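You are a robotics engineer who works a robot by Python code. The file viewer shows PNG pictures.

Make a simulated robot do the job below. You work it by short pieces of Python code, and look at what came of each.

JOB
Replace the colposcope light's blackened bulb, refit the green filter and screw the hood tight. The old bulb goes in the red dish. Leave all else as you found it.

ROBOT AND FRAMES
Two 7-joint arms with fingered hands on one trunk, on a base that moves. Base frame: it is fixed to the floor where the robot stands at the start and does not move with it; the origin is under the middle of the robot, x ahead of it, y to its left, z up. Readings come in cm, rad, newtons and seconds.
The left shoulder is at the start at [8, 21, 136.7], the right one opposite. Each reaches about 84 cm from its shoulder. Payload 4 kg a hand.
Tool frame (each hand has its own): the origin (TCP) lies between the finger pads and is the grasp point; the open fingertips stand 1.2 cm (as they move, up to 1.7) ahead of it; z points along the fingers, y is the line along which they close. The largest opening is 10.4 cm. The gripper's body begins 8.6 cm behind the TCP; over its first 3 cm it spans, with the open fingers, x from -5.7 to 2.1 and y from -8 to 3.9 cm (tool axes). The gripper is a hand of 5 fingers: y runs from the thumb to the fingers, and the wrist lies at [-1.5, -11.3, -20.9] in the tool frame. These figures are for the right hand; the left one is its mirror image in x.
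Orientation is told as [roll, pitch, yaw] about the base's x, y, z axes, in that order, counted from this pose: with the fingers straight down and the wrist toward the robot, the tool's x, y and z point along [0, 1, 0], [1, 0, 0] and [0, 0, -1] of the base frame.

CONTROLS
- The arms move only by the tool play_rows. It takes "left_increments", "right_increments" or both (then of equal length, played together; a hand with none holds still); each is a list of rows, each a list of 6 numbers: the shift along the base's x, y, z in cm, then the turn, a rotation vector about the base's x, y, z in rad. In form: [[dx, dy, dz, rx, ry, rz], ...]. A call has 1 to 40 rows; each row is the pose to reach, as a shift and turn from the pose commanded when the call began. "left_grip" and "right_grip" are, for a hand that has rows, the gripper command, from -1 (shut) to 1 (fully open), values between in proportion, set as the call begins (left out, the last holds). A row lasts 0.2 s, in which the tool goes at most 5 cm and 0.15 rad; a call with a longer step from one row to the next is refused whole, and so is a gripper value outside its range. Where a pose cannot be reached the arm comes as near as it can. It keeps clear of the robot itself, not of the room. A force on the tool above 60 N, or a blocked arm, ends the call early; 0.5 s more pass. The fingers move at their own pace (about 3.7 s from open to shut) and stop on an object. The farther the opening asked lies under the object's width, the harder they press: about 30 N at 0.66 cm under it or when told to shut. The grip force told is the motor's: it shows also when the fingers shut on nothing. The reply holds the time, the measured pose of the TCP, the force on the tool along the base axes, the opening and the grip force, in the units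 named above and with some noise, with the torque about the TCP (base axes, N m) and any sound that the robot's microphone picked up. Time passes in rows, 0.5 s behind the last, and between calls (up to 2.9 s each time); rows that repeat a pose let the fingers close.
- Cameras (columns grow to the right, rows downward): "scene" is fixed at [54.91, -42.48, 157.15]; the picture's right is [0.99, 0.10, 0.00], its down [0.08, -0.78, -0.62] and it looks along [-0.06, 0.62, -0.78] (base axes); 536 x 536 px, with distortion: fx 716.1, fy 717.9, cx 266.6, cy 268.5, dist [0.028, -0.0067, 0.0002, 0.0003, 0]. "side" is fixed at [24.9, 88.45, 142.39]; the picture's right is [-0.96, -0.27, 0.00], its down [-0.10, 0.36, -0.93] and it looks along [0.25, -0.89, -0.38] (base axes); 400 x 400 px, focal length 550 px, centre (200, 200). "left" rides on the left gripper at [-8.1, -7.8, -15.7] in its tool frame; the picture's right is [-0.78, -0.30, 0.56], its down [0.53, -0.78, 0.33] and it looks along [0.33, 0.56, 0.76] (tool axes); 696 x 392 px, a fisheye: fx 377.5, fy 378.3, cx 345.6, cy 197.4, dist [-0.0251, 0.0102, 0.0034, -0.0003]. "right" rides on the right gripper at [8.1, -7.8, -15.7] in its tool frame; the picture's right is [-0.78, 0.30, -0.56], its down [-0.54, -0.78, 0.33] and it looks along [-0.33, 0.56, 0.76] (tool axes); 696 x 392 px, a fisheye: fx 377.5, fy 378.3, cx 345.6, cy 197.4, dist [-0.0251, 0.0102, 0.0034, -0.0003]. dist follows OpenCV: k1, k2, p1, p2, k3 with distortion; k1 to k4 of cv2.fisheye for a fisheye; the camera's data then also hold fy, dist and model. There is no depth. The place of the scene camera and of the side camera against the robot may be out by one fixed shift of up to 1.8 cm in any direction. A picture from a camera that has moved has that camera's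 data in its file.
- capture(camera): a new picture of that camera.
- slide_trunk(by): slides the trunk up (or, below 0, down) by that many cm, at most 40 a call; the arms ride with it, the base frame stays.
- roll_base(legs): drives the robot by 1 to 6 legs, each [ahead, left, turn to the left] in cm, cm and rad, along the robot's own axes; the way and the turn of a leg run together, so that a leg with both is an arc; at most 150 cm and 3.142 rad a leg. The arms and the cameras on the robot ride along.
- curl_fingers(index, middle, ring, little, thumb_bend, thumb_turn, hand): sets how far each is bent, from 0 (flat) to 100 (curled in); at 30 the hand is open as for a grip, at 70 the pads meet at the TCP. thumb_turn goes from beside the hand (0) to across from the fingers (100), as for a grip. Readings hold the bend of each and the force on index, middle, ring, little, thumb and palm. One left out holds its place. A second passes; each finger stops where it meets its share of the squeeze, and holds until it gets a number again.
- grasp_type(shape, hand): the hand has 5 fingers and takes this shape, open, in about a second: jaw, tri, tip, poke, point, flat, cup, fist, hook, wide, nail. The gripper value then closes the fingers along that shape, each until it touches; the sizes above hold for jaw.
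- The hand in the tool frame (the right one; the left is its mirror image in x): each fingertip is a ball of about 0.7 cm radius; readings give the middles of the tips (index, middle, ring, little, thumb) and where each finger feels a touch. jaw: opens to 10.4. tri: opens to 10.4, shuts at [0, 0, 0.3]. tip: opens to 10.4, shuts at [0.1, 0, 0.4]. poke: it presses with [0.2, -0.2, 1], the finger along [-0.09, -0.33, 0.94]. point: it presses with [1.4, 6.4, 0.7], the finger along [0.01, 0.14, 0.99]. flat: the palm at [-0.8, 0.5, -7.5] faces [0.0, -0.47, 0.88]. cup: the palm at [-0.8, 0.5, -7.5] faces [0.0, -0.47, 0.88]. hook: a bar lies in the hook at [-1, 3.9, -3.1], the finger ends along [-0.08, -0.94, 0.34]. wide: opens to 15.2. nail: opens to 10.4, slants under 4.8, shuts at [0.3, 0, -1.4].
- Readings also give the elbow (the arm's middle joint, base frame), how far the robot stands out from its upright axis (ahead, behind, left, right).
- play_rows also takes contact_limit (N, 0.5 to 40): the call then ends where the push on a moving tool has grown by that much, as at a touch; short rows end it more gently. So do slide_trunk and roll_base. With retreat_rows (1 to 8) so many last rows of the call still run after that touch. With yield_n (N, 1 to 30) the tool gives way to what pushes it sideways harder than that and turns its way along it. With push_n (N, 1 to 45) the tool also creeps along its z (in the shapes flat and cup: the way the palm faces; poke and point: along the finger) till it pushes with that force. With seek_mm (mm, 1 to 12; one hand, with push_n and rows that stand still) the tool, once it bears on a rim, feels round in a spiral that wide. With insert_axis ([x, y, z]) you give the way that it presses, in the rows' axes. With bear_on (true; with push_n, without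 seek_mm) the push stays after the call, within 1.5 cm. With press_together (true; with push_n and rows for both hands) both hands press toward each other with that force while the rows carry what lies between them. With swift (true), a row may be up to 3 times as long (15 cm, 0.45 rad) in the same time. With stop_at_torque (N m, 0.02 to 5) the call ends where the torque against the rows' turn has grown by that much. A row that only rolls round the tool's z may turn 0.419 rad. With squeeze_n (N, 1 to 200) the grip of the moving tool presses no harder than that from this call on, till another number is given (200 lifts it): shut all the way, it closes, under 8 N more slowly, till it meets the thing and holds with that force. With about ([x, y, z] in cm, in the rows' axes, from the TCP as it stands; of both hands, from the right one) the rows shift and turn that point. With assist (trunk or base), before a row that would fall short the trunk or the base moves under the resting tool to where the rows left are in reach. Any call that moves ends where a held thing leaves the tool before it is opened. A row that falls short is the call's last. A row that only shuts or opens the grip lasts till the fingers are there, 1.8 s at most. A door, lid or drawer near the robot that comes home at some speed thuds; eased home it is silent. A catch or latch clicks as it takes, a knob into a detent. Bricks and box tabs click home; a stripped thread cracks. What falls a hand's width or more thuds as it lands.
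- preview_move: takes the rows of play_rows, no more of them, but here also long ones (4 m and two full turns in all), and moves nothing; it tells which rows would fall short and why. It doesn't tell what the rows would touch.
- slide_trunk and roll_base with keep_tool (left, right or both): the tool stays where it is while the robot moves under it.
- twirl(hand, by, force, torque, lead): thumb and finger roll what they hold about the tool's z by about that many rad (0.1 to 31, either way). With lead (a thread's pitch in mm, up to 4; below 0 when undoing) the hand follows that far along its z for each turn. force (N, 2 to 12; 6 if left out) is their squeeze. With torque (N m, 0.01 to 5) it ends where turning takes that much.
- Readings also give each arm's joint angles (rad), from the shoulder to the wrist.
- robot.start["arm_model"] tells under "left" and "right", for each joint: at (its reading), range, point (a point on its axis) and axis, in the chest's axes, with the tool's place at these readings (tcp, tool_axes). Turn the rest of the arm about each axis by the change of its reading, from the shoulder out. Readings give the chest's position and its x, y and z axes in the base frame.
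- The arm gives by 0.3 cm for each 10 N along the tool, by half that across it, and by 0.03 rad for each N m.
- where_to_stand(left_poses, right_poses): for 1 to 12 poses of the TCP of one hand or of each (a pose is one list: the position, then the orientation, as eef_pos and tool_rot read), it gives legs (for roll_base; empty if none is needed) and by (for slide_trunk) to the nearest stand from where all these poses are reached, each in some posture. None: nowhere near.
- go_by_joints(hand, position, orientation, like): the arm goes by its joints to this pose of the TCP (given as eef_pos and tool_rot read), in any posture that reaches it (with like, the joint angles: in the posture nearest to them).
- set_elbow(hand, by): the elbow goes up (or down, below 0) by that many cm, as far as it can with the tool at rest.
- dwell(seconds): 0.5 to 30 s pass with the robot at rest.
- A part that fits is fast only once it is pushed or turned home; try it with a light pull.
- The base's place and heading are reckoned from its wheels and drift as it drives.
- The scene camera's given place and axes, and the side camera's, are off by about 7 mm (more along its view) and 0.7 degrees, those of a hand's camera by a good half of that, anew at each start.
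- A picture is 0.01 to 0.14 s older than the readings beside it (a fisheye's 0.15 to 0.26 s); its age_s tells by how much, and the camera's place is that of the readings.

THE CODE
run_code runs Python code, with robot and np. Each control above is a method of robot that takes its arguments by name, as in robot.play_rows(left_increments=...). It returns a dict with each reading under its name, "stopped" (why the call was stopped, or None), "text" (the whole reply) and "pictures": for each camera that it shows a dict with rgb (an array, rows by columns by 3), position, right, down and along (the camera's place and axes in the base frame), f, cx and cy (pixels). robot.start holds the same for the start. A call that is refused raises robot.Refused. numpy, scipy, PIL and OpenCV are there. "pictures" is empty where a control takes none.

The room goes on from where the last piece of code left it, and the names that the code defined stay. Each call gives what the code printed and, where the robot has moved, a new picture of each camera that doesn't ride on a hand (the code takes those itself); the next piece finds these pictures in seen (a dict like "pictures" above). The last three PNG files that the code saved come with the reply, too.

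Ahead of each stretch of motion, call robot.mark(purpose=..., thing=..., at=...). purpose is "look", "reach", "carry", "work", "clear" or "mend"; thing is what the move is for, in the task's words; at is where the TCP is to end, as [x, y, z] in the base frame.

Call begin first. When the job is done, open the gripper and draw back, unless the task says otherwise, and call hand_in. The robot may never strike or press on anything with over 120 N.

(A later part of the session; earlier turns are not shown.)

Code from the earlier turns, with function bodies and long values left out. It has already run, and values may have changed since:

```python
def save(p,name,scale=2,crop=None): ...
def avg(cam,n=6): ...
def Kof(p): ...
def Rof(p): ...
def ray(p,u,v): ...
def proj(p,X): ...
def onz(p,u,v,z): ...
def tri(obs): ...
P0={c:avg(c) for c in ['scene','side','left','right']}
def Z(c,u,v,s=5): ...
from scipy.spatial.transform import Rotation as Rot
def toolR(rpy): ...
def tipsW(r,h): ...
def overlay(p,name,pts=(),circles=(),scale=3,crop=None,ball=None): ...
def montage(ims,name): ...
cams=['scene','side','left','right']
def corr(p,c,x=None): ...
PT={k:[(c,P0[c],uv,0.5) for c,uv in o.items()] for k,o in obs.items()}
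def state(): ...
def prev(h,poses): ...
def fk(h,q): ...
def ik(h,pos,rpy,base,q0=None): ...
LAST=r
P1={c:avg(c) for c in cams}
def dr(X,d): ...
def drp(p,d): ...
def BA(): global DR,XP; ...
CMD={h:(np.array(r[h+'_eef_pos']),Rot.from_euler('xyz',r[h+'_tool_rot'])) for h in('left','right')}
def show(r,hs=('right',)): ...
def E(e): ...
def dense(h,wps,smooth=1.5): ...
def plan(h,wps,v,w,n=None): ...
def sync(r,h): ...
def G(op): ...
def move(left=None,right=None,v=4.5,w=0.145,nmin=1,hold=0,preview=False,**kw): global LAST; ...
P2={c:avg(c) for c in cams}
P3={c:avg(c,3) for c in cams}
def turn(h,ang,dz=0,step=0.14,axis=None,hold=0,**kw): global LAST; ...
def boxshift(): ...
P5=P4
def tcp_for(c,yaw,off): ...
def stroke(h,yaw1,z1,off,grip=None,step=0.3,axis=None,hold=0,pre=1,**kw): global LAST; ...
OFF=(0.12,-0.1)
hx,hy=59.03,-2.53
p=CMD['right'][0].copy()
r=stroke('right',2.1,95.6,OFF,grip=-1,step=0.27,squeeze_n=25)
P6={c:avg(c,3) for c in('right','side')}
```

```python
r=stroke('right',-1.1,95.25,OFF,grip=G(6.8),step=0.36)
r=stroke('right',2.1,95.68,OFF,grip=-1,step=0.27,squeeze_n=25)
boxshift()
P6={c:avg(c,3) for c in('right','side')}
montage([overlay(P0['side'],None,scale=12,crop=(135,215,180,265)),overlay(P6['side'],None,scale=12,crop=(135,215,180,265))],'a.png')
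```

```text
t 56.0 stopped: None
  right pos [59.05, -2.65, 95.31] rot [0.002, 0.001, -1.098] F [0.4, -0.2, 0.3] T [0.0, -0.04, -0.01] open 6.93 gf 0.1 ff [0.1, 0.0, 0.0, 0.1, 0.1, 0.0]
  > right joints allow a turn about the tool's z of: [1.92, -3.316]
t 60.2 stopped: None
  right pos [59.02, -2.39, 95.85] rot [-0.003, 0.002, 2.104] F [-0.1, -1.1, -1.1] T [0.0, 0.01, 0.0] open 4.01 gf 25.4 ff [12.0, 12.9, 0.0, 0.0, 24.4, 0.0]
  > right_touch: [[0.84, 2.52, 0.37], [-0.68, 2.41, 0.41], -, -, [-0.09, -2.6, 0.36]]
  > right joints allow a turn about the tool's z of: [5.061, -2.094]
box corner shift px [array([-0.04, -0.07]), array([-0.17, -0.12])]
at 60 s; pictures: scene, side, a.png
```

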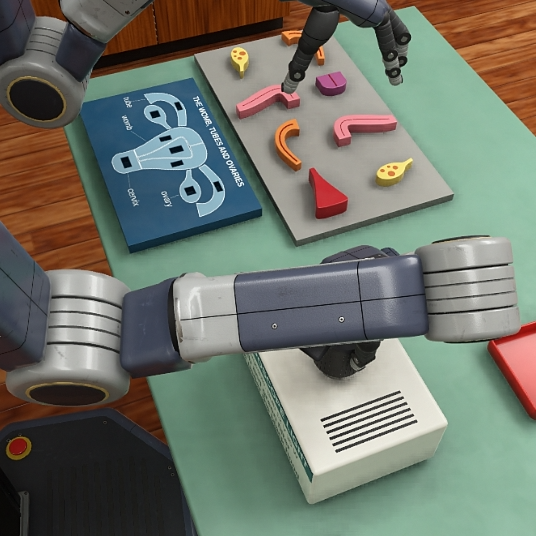

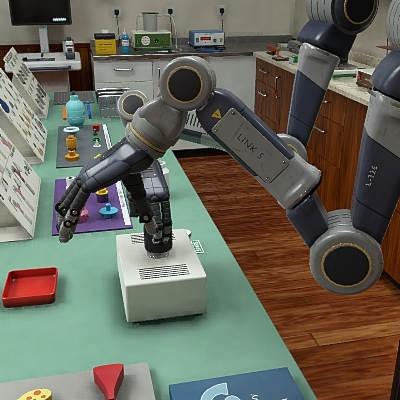

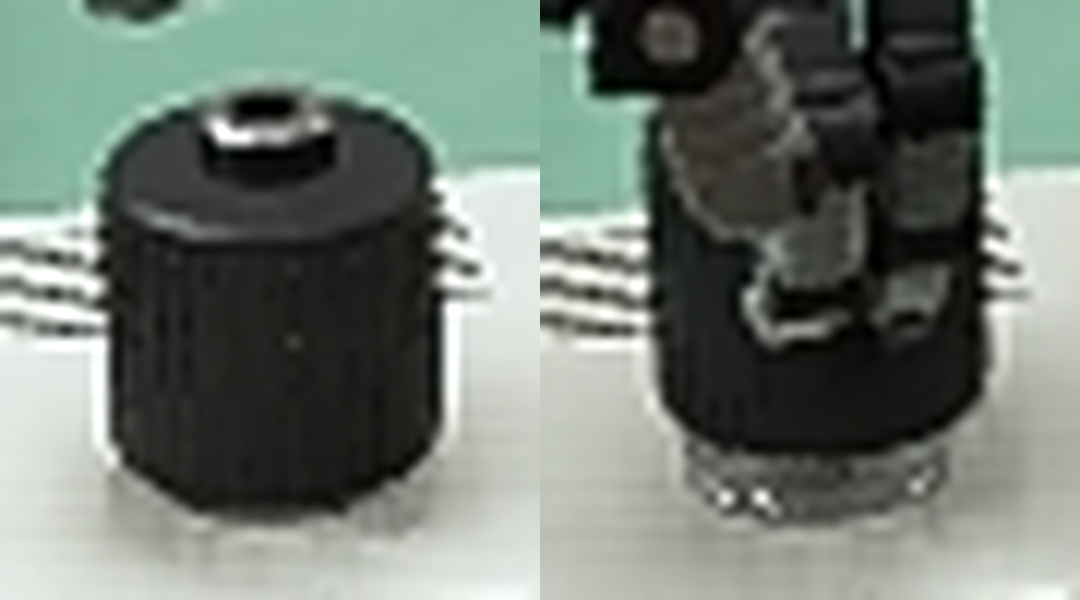

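```python
def sync(r,h,line=None):
    m=np.array(r[h+'_eef_pos'],float)
    CMD[h]=(m,Rot.from_euler('xyz',r[h+'_tool_rot']))
def vmove(h,z,v=1.0,dxy=(0,0),**kw):
    # straight, nearly vertical move; keeps track of the commanded pose after a touch
    global LAST
    p0,r0=CMD[h];d=np.array([dxy[0],dxy[1],z-p0[2]]);n=max(1,int(np.ceil(np.linalg.norm(d)/v)))
    hold=kw.pop('hold',0)
    rows=[[float(x) for x in d*i/n]+[0,0,0] for i in range(1,n+1)]
    r=robot.play_rows(**{h+'_increments':rows+[rows[-1]]*hold},**kw);LAST=r
    if r['stopped']:
        s=(r[h+'_eef_pos'][2]-p0[2])/d[2];CMD[h]=(p0+d*s,r0)
    else: CMD[h]=(p0+d,r0)
    show(r,(h,));return r
p=CMD['right'][0].copy();print(p)
move(right=[(p+[.12,.08,1.2],2.1),(p+[.08,.0,6],1.5)],v=1,preview=True)
robot.mark(purpose='carry',thing='hood',at=[hx,hy,101.7])
r=move(right=[(p+[.12,.08,1.2],2.1),(p+[.08,.0,6],1.5)],v=0.8,contact_limit=6)
P7={c:avg(c,4) for c in cams}
save(P7['right'],'a.png')
montage([overlay(P7['scene'],None,scale=8,crop=(295,310,385,400)),overlay(P7['side'],None,scale=12,crop=(135,205,180,265))],'b.png')
```

```text
[59.083 -2.383 95.68 ]
8 every row is in reach
right fingertips at the last pose, as now bent (base frame): [[58.6, 0.6, 101.4], [60.2, 0.4, 101.4], [61.7, -3.0, 108.3], [62.9, -3.1, 108.9], [59.1, -5.6, 101.5]]
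t 63.1 stopped: None
  right pos [59.34, -2.33, 101.86] rot [0.0, 0.003, 1.504] F [-0.4, -0.4, -1.0] T [0.0, -0.01, 0.02] open 4.02 gf 24.9 ff [12.4, 12.8, 0.0, 0.1, 24.7, 0.0]
  > right_touch: [[0.82, 2.45, 0.42], [-0.63, 2.39, 0.41], -, -, [-0.03, -2.64, 0.33]]
  > right joints allow a turn about the tool's z of: [4.538, -0.349]
at 63 s; pictures: scene, side, a.png, b.png
```

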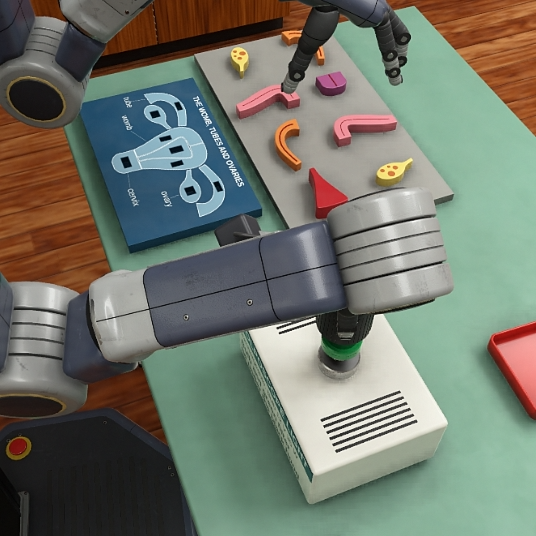

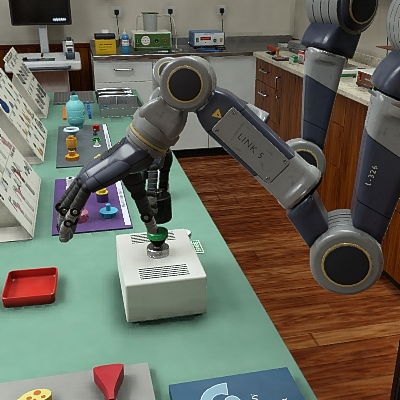

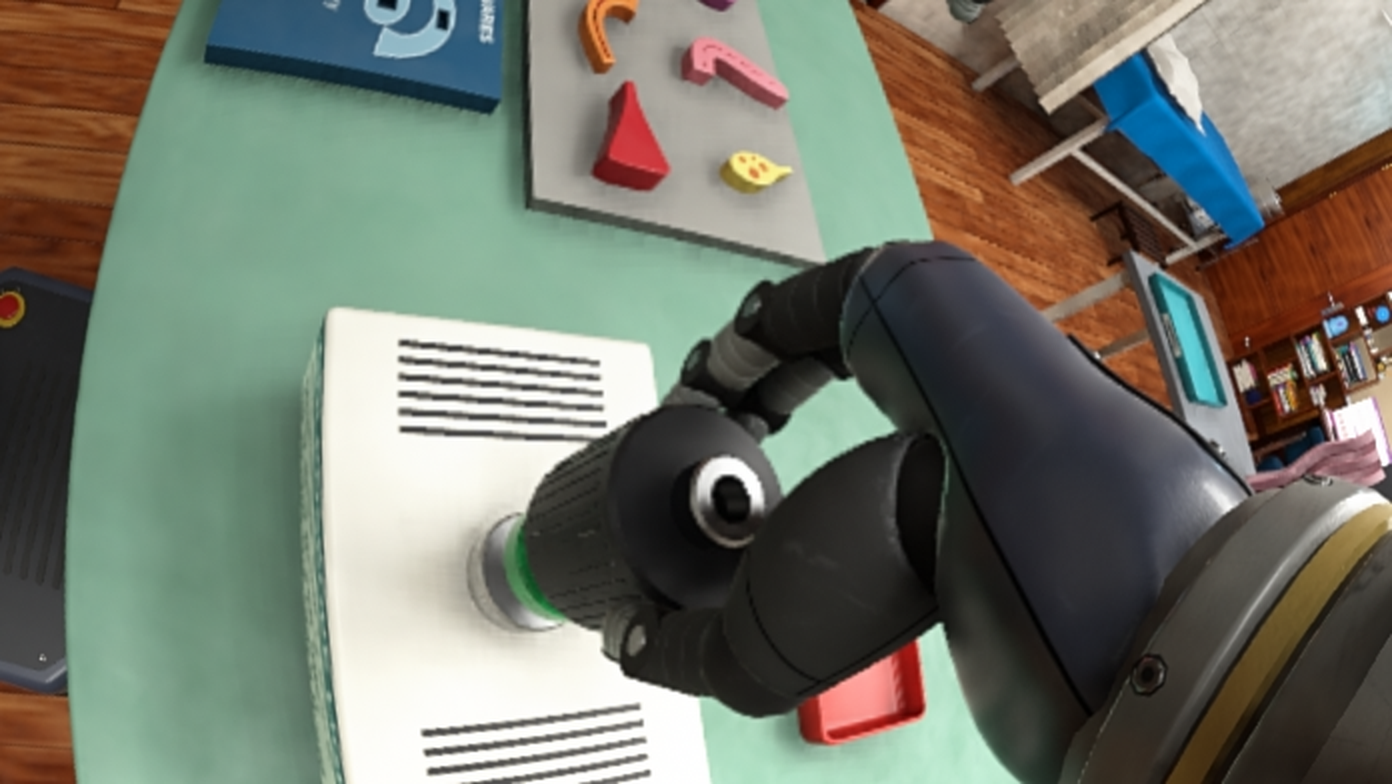

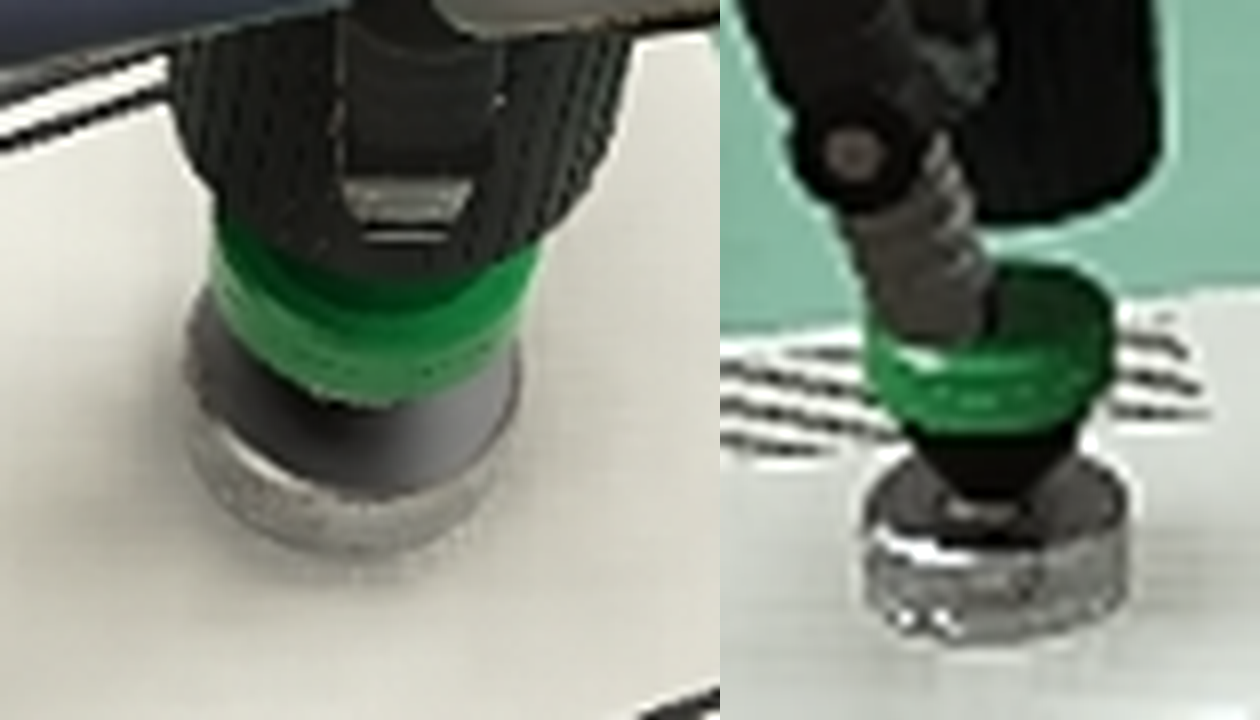

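```python
C2r=corr(P2['right'],'right');C1r=corr(P1['right'],'right')
print('mat',onz(C2r,645/2,157/2,82.1),onz(C2r,418/2,0,82.1),'poster',onz(C1r,778/2,187/2,82.1),'bottle',onz(C2r,808/2,108/2,82.1))
HP=np.array([75.5,-16.5]);HY=0.8
robot.mark(purpose='reach',thing='green filter',at=[hx,hy,101])
r=robot.grasp_type(shape='tri',hand='left');sync(r,'left');CMD['left']=(CMD['left'][0],E(0.291));print(CMD['left'][0])
robot.mark(purpose='carry',thing='hood',at=[HP[0],HP[1],85.5])
R_=[((66,-8.3,101.7),1.2),((74,-15.2,97),0.9),((HP[0],HP[1],92),HY),((HP[0],HP[1],86.6),HY)]
L_=[((58,10,106),-0.15),((hx,hy,101),-0.6)]
move(left=L_,right=R_,v=3.5,preview=True)
r=move(left=L_,right=R_,v=3.5,left_grip=G(6.2))
r=vmove('right',84.8,v=0.2,contact_limit=2.5)
P8={c:avg(c,4) for c in cams}
save(P8['right'],'a.png');overlay(corr(P8['left'],'left'),'b.png',list(XP.values()),scale=2)
montage([overlay(P8['scene'],None,scale=8,crop=(295,300,385,390)),overlay(P8['side'],None,scale=12,crop=(135,205,180,265))],'c.png')
```

```text
mat [ 75.46  -29.806  82.1  ] [ 92.628 -20.493  82.1  ] poster [113.917  -8.749  82.1  ] bottle [ 75.308 -52.399  82.1  ]
[ 56.99  22.65 108.02]
12 every row is in reach
left fingertips at the last pose, as now bent (base frame): [[63.3, -6.5, 100.7], [64.3, -5.2, 100.6], [59.8, 0.0, 106.1], [60.2, 1.0, 106.6], [54.0, 0.8, 100.8]]
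right fingertips at the last pose, as now bent (base frame): [[77.0, -13.8, 86.3], [78.1, -15.0, 86.3], [77.0, -18.6, 93.2], [77.9, -19.4, 93.8], [73.4, -18.8, 86.4]]
t 67.7 stopped: None
  left pos [58.83, -2.57, 100.98] rot [0.001, 0.001, -0.597] F [0.0, 0.1, -0.8] T [0.03, 0.0, -0.01] open 6.24 gf 0.0 ff [0.0, 0.1, 0.0, 0.0, 0.0, 0.0]
  right pos [75.57, -16.5, 86.7] rot [0.002, 0.0, 0.799] F [-0.1, -0.3, -1.1] T [0.02, -0.02, -0.01] open 4.02 gf 25.0 ff [11.3, 13.4, 0.0, 0.0, 24.7, 0.1]
  > right_touch: [[0.8, 2.47, 0.34], [-0.88, 2.46, 0.46], -, -, [-0.06, -2.58, 0.24]]
  > left joints allow a turn about the tool's z of: [2.618, -2.967]
  > right joints allow a turn about the tool's z of: [1.396, -1.047]
t 70.0 stopped: stopped in row 9 (right hand): the force on the tool changed by as much as was asked; the commanded pose now lies on the row's line, as far along as the tool got
  right pos [75.61, -16.62, 85.5] rot [0.002, -0.002, 0.799] F [0.1, 0.8, -0.2] T [-0.06, 0.0, 0.0] open 4.03 gf 25.2 ff [11.8, 12.9, 0.0, 0.0, 24.7, 0.0]
  > right_touch: [[0.84, 2.56, 0.32], [-0.85, 2.41, 0.41], -, -, [-0.05, -2.74, 0.31]]
  > right joints allow a turn about the tool's z of: [1.396, -1.047]
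  > stopped in row 9 (right hand): the force on the tool changed by as much as was asked; the commanded pose now lies on the row's line, as far along as the tool got
at 70 s; pictures: scene, side, a.png, b.png, c.png
```

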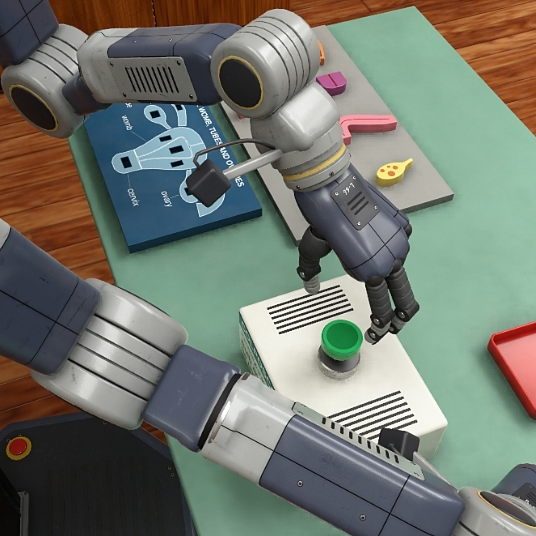

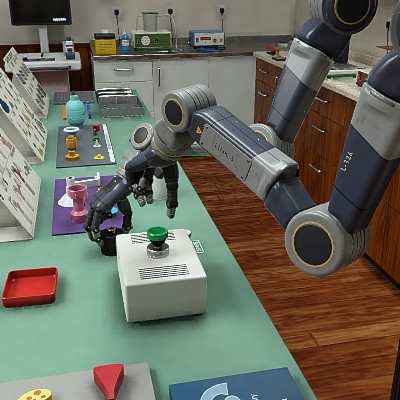

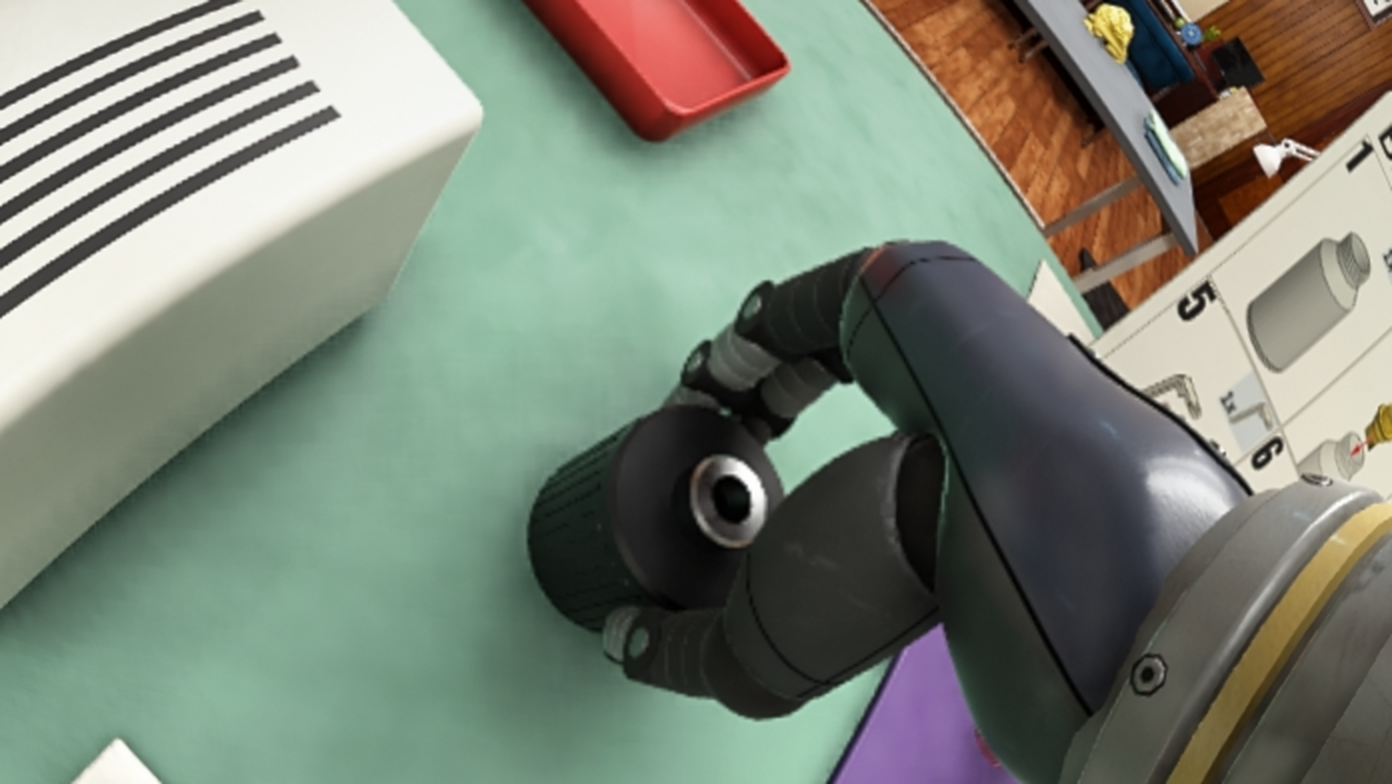

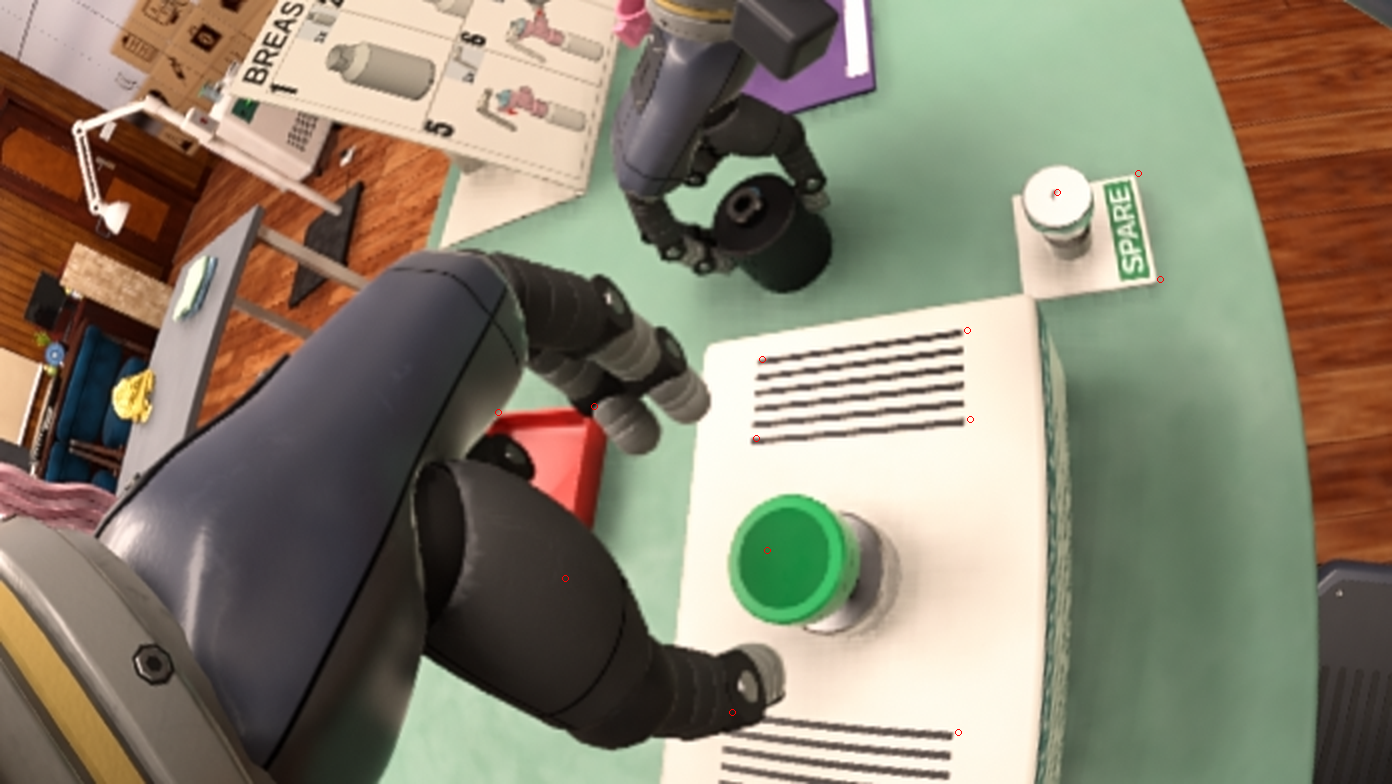

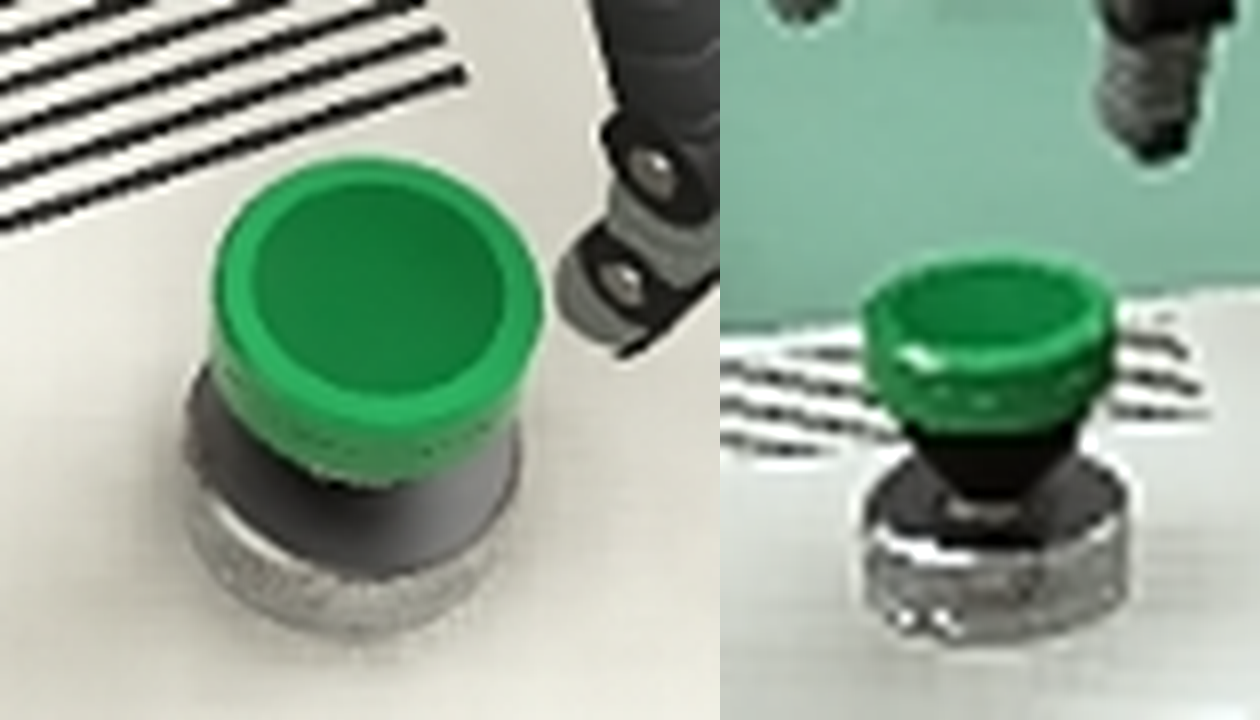

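```python
HOOD_CMD=(CMD['right'][0].copy(),HY);print(HOOD_CMD)
for k,uv in dict(mo_f=(758,362),mo_n=(962,332),mi_f=(751,441),mi_n=(964,422),pi_n=(953,736),bulb=(1054,195),card1=(1157,284),card2=(1134,175)).items(): PT[k].append(('left',P8['left'],Z((0,0),*uv,2),0.6))
for k,uv in dict(po_n=(398,343),po_f=(600,362),pi_n=(399,429),mi_n=(422,734),mi_f=(640,706),gc=(530,200)).items(): PT[k].append(('right',P7['right'],Z((0,0),*uv,2),0.6))
for k,uv in dict(po_n=(599,254),pi_n=(555,323),mi_n=(377,628),mi_f=(651,773),mo_n=(317,746),card1=(33,717)).items(): PT[k].append(('right',P5,Z((0,0),*uv,2),0.6))
for k,uv in dict(mo_f=(589,248),mi_f=(548,321),pi_f=(386,640),pi_n=(665,768),hole=(729,491)).items(): PT[k].append(('right',P3['right'],Z((0,0),*uv,2),0.6))
PT['mo_f'].append(('right',P8['right'],Z((0,0),337,110,2),0.8))
PT['filt']=[('scene',P0['scene'],Z((295,300),378,288,8),.4),('side',P0['side'],Z((135,205),268,311,12),.4),('left',P8['left'],Z((0,0),787,558,2),.6)]
BA()
C8={c:corr(P8[c],c) for c in cams};fx,fy,fz=XP['filt'];zt=XP['mo_f'][2];bx,by,bz=XP['bulb'];zc=XP['card1'][2]
circ=[((fx,fy,fz-.1),2.1),((fx,fy,fz-1.2),2.1),((fx,fy,zt),2.25),((fx,fy,zt+1.4),2.25),((bx,by,bz),1.6),((bx,by,bz-0.8),1.6),((bx,by,zc),1.0)]
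montage([overlay(C8['scene'],None,circles=circ,scale=8,crop=(305,305,375,390)),overlay(C8['side'],None,circles=circ,scale=14,crop=(135,215,180,265))],'a.png')
montage([overlay(C8['left'],None,circles=circ,scale=7,crop=(355,235,460,330)),overlay(C8['left'],None,circles=circ,scale=10,crop=(500,75,570,140))],'b.png')
```

```text
(array([ 75.5, -16.5,  85.5]), 0.8)
scene [ 0.11   0.426  0.163 -0.002  0.008 -0.009]
side [-0.343  0.391  1.019 -0.003 -0.002  0.003]
left [ 0.094 -0.06   0.228 -0.005  0.     0.004]
right [ 0.004  0.451 -0.326  0.007  0.008 -0.002]
drift [-0.001 -0.002 -0.004]
hole [59.18  -2.518 97.244]
mo_f [67.348 -8.513 90.924]
mo_n [ 59.407 -12.69   90.923]
mi_f [65.73  -5.406 90.923]
mi_n [57.739 -9.56  90.921]
pi_f [60.601  4.463 90.919]
pi_n [52.614  0.296 90.923]
po_f [58.953  7.599 90.915]
po_n [50.967  3.425 90.915]
bulb [ 59.897 -22.053  86.27 ]
card1 [ 54.648 -21.175  82.166]
card2 [ 57.6   -26.848  82.17 ]
gc [53.312 20.179 83.235]
d1 [90.913  1.161 83.949]
d2 [82.176 -2.728 84.203]
d3 [77.366  6.856 84.482]
filt [59.153 -2.554 95.78 ]
rms 1.2646519668626994 8.494337694306395 vent mid [59.17  -2.548 90.92 ]
at 70 s; pictures: a.png, b.png
```

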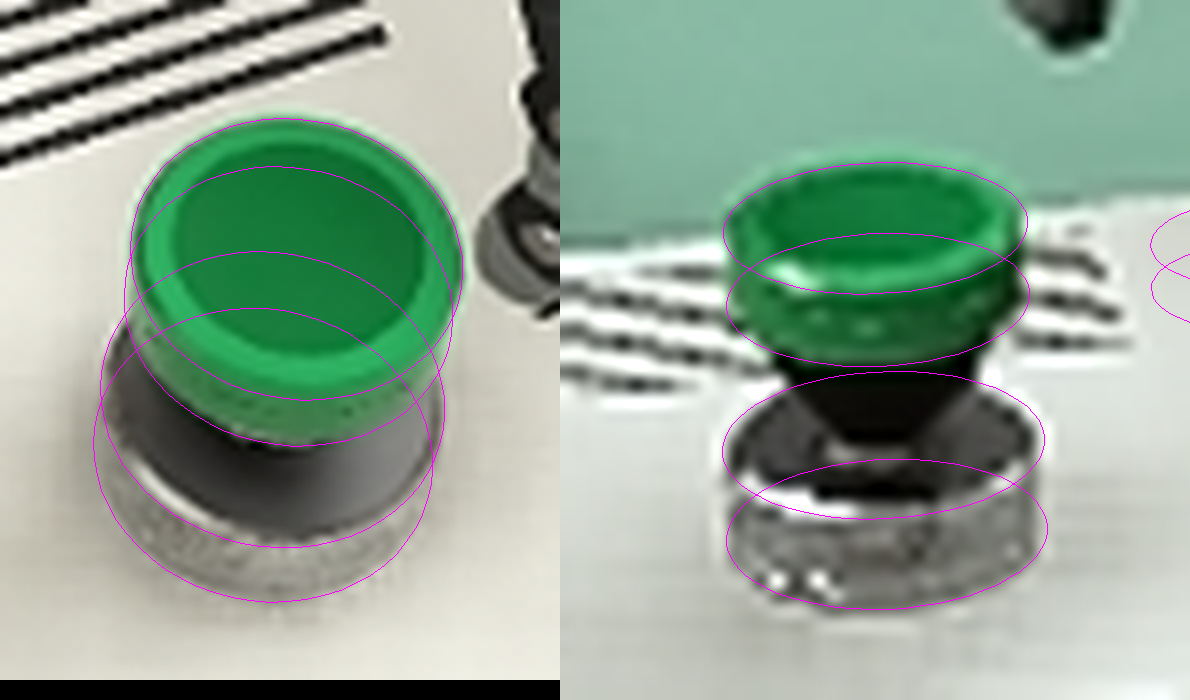

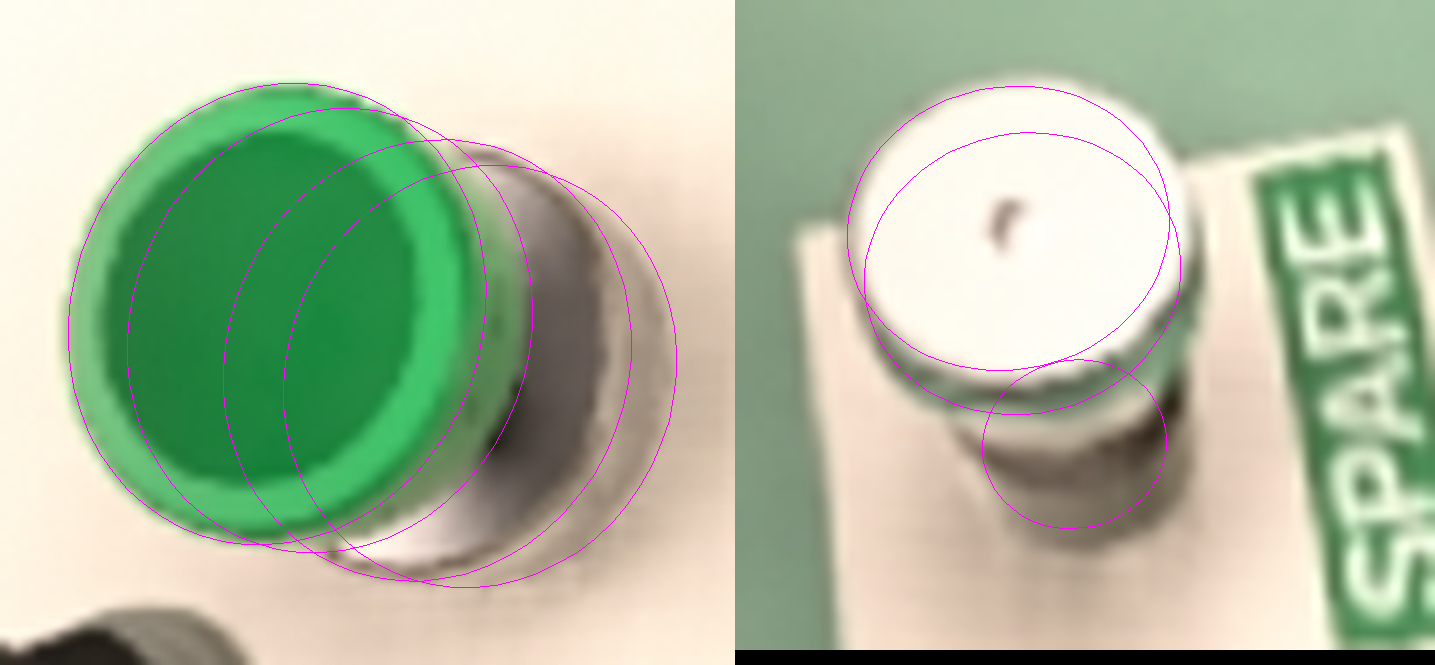

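```python
robot.mark(purpose='clear',thing='hood',at=[HP[0],HP[1],98])
r=move(right=[(CMD['right'][0],HY)],right_grip=G(6.8))
robot.mark(purpose='reach',thing='green filter',at=[59.3,-2.5,95.55])
r=move(left=[((59.32,-2.5,95.55),-0.6)],right=[((HP[0],HP[1],91),HY),((73.5,-16.5,98),0.7)],v=2.5)
print(r['left_fingertips'])
P9={c:avg(c,4) for c in cams}
save(P9['right'],'a.png');overlay(corr(P9['left'],'left'),'b.png',circles=circ,scale=2)
montage([overlay(P9['scene'],None,scale=8,crop=(295,300,385,390)),overlay(P9['side'],None,scale=12,crop=(125,205,190,265))],'c.png')
```

```text
t 71.5 stopped: None
  right pos [75.62, -16.63, 85.5] rot [0.002, 0.0, 0.799] F [0.4, 0.6, -0.3] T [-0.02, -0.01, 0.03] open 6.76 gf 0.0 ff [0.0, 0.0, 0.0, 0.1, 0.0, 0.0]
  > left_mean force: [-0.18, -0.15, 0.23]
  > right_mean force: [-0.14, 0.11, 0.24]
  > right joints allow a turn about the tool's z of: [1.396, -1.047]
t 73.5 stopped: None
  left pos [59.15, -2.39, 95.61] rot [0.001, 0.001, -0.597] F [-0.3, -0.9, -0.5] T [-0.02, -0.02, 0.02] open 6.24 gf 0.0 ff [0.0, 0.0, 0.1, 0.1, 0.0, 0.0]
  right pos [73.57, -16.4, 97.86] rot [0.003, 0.001, 0.701] F [-0.1, 0.0, -0.8] T [0.03, -0.02, 0.02] open 6.76 gf 0.0 ff [0.1, 0.0, 0.0, 0.0, 0.0, 0.0]
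  > left joints allow a turn about the tool's z of: [2.094, -1.745]
  > right joints allow a turn about the tool's z of: [3.665, -2.443]
[[-0.83, 3.8, 0.41], [0.88, 3.74, 0.41], [2.55, -0.68, -5.5], [3.67, -0.88, -6.1], [-0.02, -3.91, 0.25]]
at 73 s; pictures: scene, side, a.png, b.png, c.png
```

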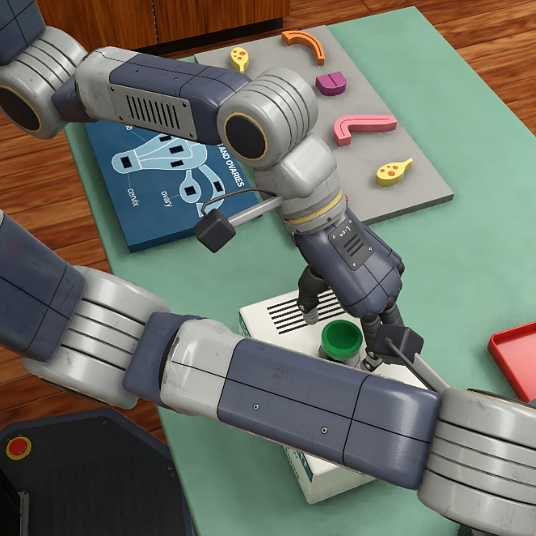

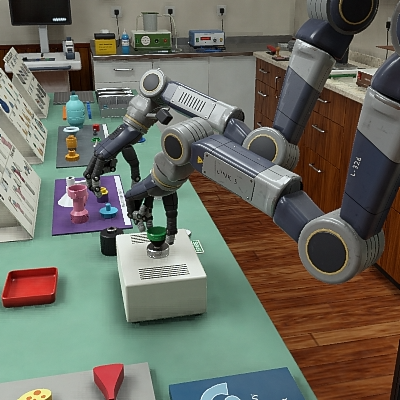

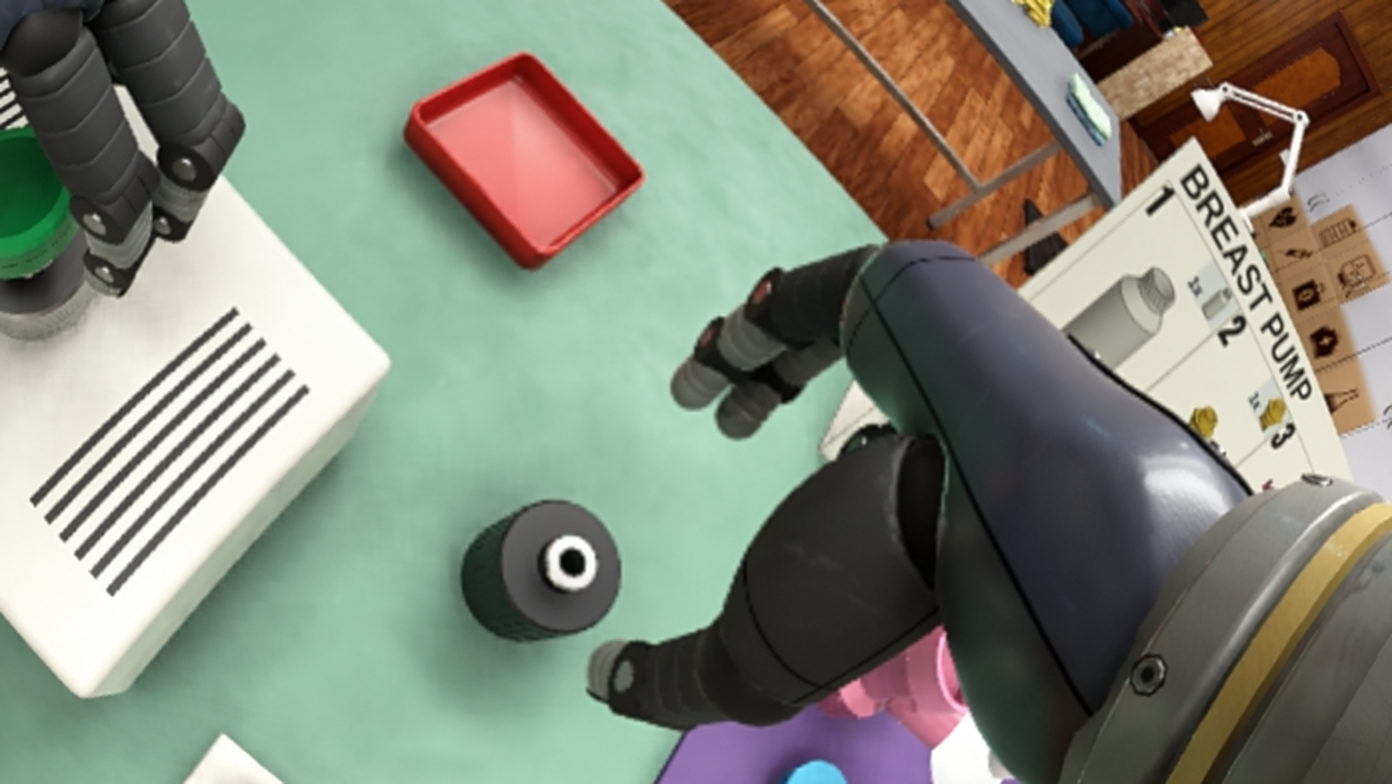

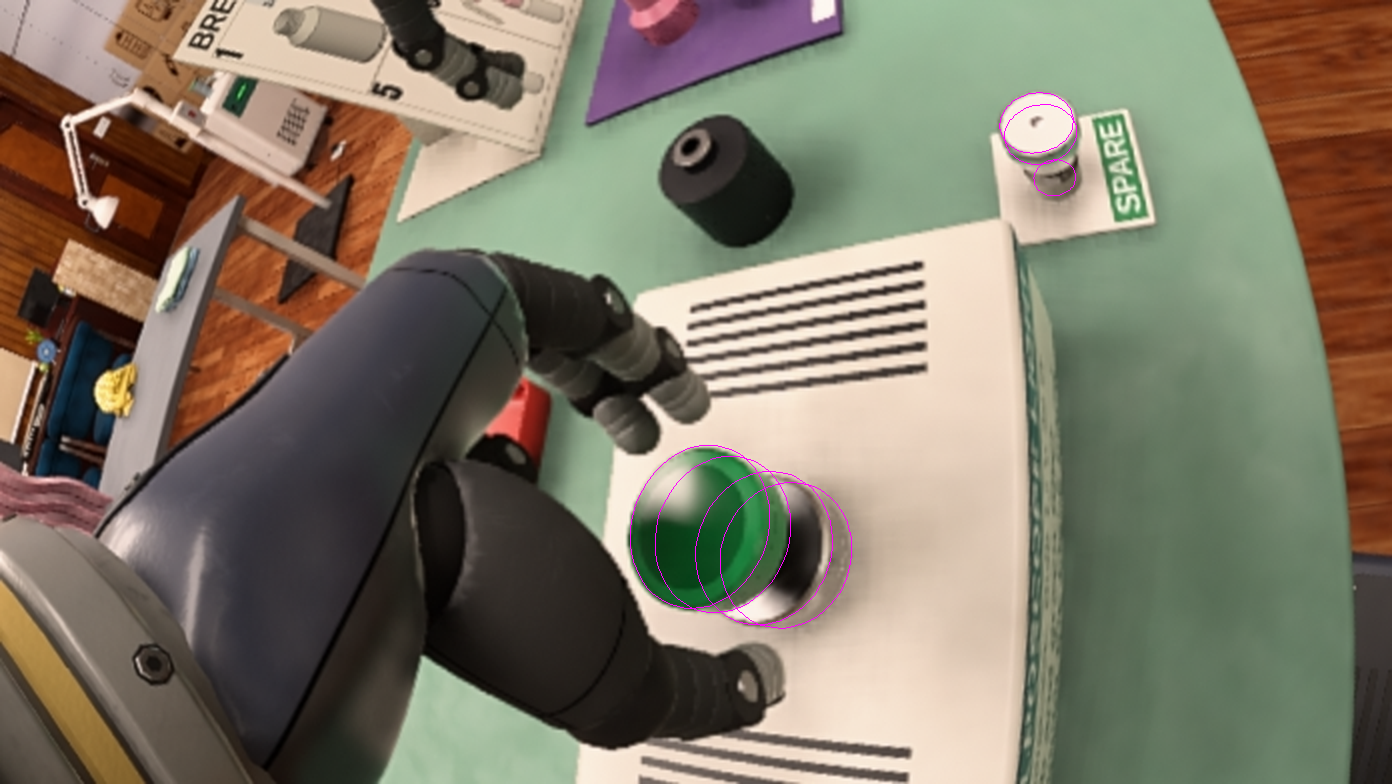

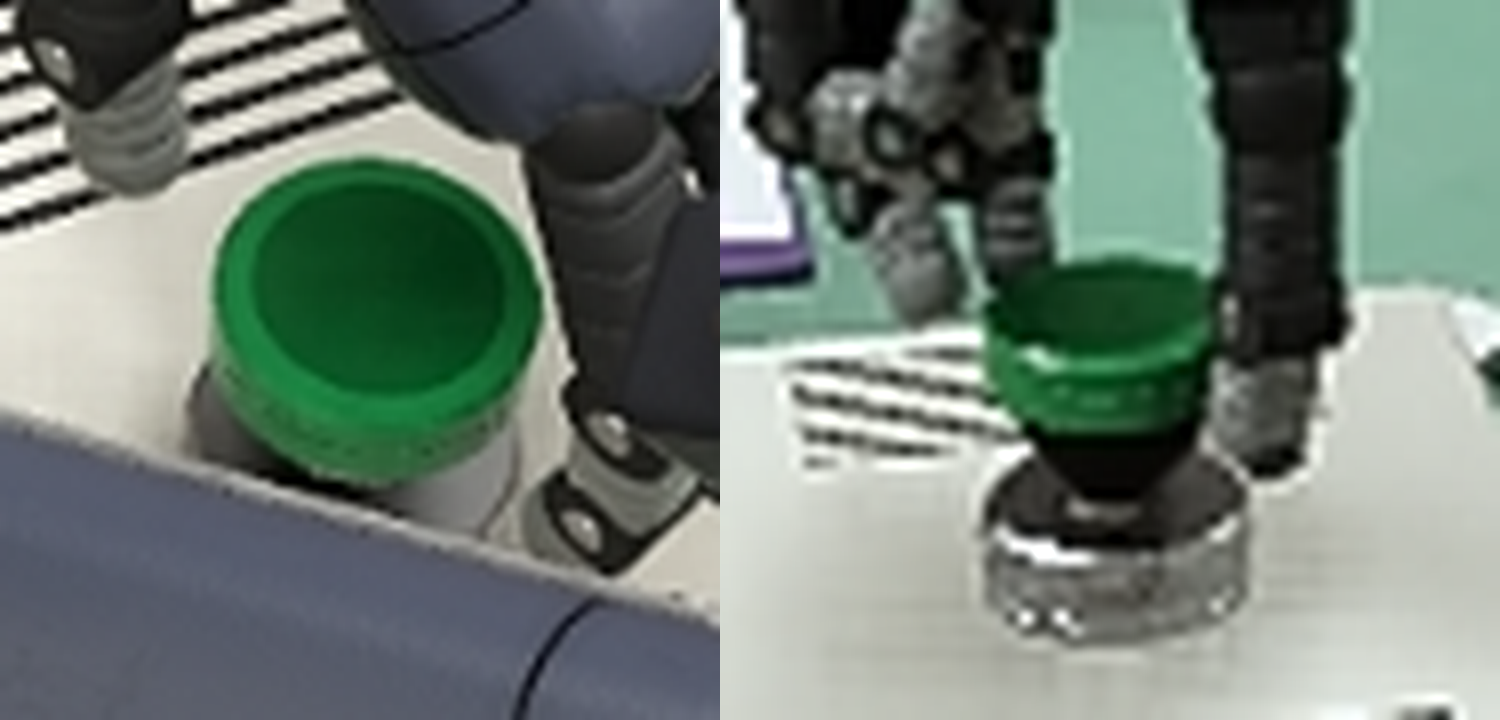

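```python
TL=tipsW(r,'left')[[0,1,4]];print(TL)
C9={c:corr(P9[c],c) for c in cams}
montage([overlay(C9['scene'],None,TL,scale=8,crop=(295,300,385,390),ball=.7),overlay(C9['side'],None,TL,scale=12,crop=(125,205,190,265),ball=.7)],'c.png')
montage([overlay(C9['right'],None,TL,circles=circ,scale=6,crop=(0,50,130,180),ball=.7),overlay(C9['left'],None,TL,circles=circ,scale=4,crop=(280,170,440,370),ball=.7)],'a.png')
```

```text
[[61.826 -5.212 95.195]
 [62.738 -3.764 95.197]
 [55.905 -0.208 95.364]]
at 73 s; pictures: c.png, a.png
```

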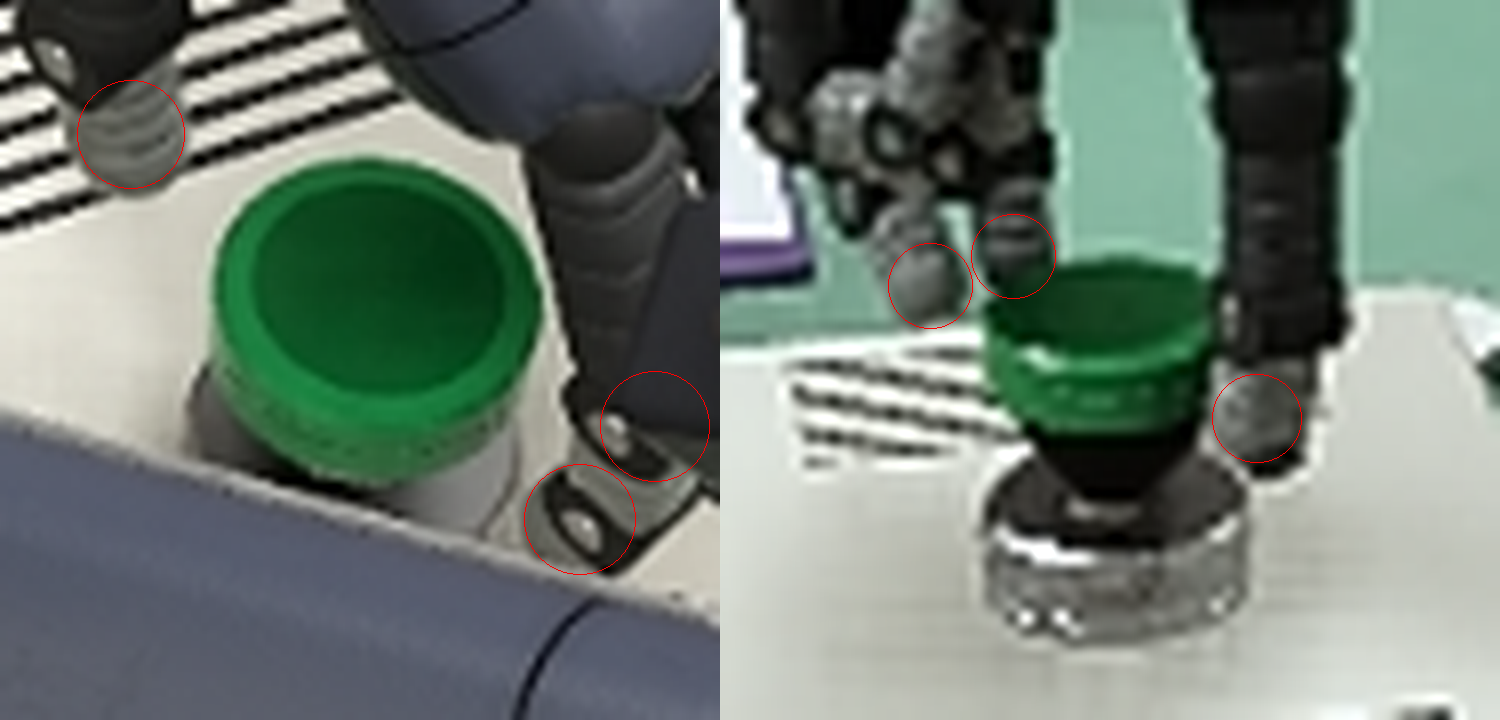

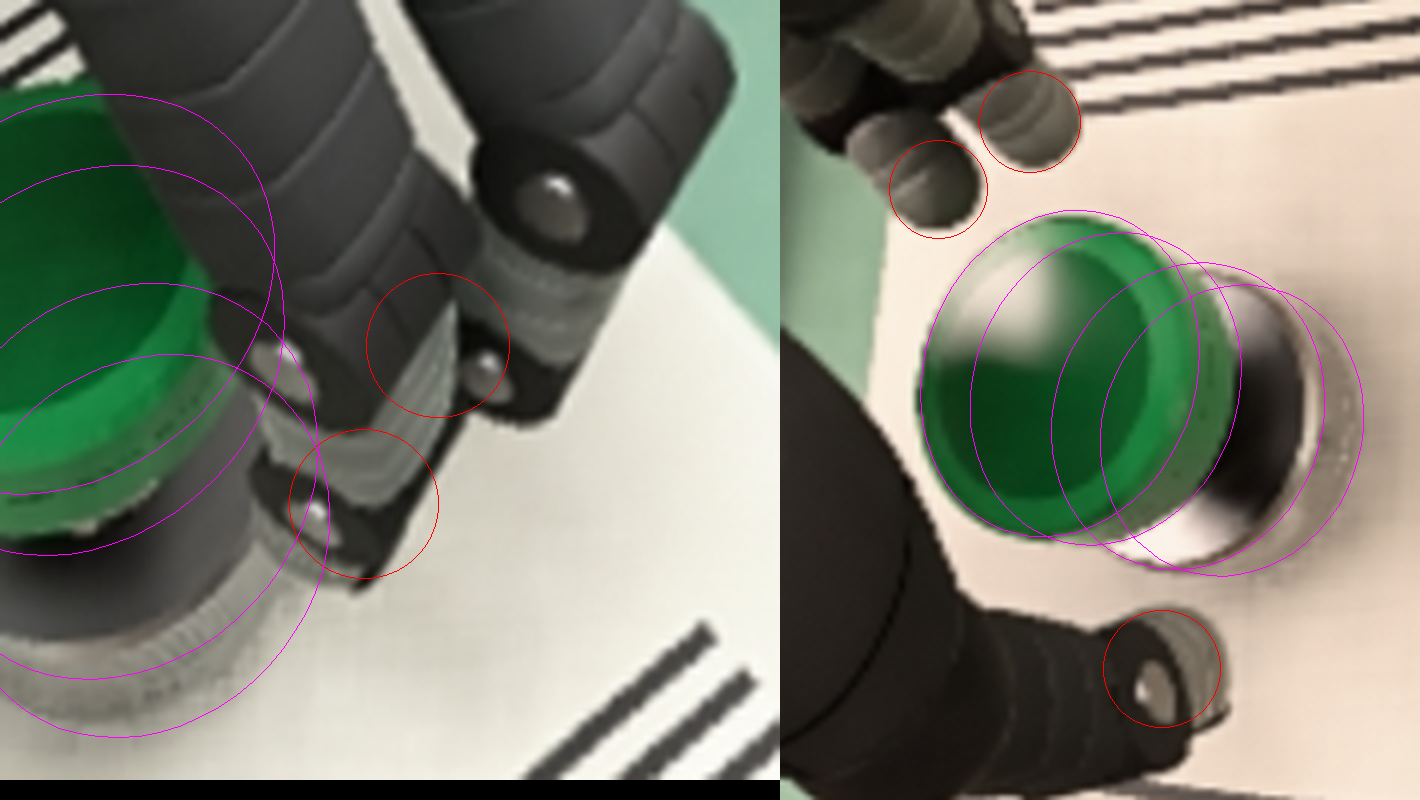

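```python
r=move(left=[(CMD['left'][0],-0.6)],left_grip=-1,squeeze_n=10)
print(r['left_fingertips'])
FILT_CMD=CMD['left'][0].copy();FILT_R=r
P10={c:avg(c,4) for c in ('left','scene')}
if min(r['left_finger forces'][i] for i in(0,1,4))>1.5:
    robot.mark(purpose='carry',thing='green filter',at=[59.3,-2.5,97.6])
    r=vmove('left',97.6,v=0.3,contact_limit=5)
P11={c:avg(c,4) for c in cams}
montage([overlay(P10['left'],None,scale=4,crop=(280,170,440,370)),overlay(P11['left'],None,scale=4,crop=(280,170,440,370))],'a.png')
montage([overlay(P11['scene'],None,scale=8,crop=(295,290,385,380)),overlay(P11['side'],None,scale=12,crop=(125,205,190,265))],'c.png')
```

```text
t 75.3 stopped: None
  left pos [59.16, -2.44, 95.62] rot [0.001, 0.001, -0.597] F [0.3, 0.2, 0.3] T [-0.02, -0.01, 0.0] open 3.49 gf 10.2 ff [5.1, 4.8, 0.0, 0.1, 9.6, 0.0]
  > left_mean force: [0.06, -0.26, 0.16]
  > left_touch: [[-0.69, 1.86, 0.28], [0.6, 1.92, 0.44], -, -, [0.03, -2.15, 0.3]]
  > right_mean force: [0.23, 0.18, -0.23]
  > left joints allow a turn about the tool's z of: [2.094, -1.745]
[[-0.92, 2.3, 0.33], [0.7, 2.3, 0.4], [2.5, -0.7, -6.1], [3.65, -0.87, -6.71], [-0.03, -2.67, 0.29]]
t 77.2 stopped: None
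  left pos [59.22, -2.55, 97.54] rot [0.001, 0.001, -0.597] F [-0.4, 0.4, 0.1] T [0.02, -0.01, 0.0] open 3.48 gf 10.1 ff [5.1, 4.8, 0.0, 0.0, 9.7, 0.0]
  > left_touch: [[-0.61, 1.81, 0.32], [0.62, 1.87, 0.39], -, -, [0.06, -2.23, 0.3]]
  > left joints allow a turn about the tool's z of: [2.269, -2.793]
at 77 s; pictures: scene, side, a.png, c.png
```

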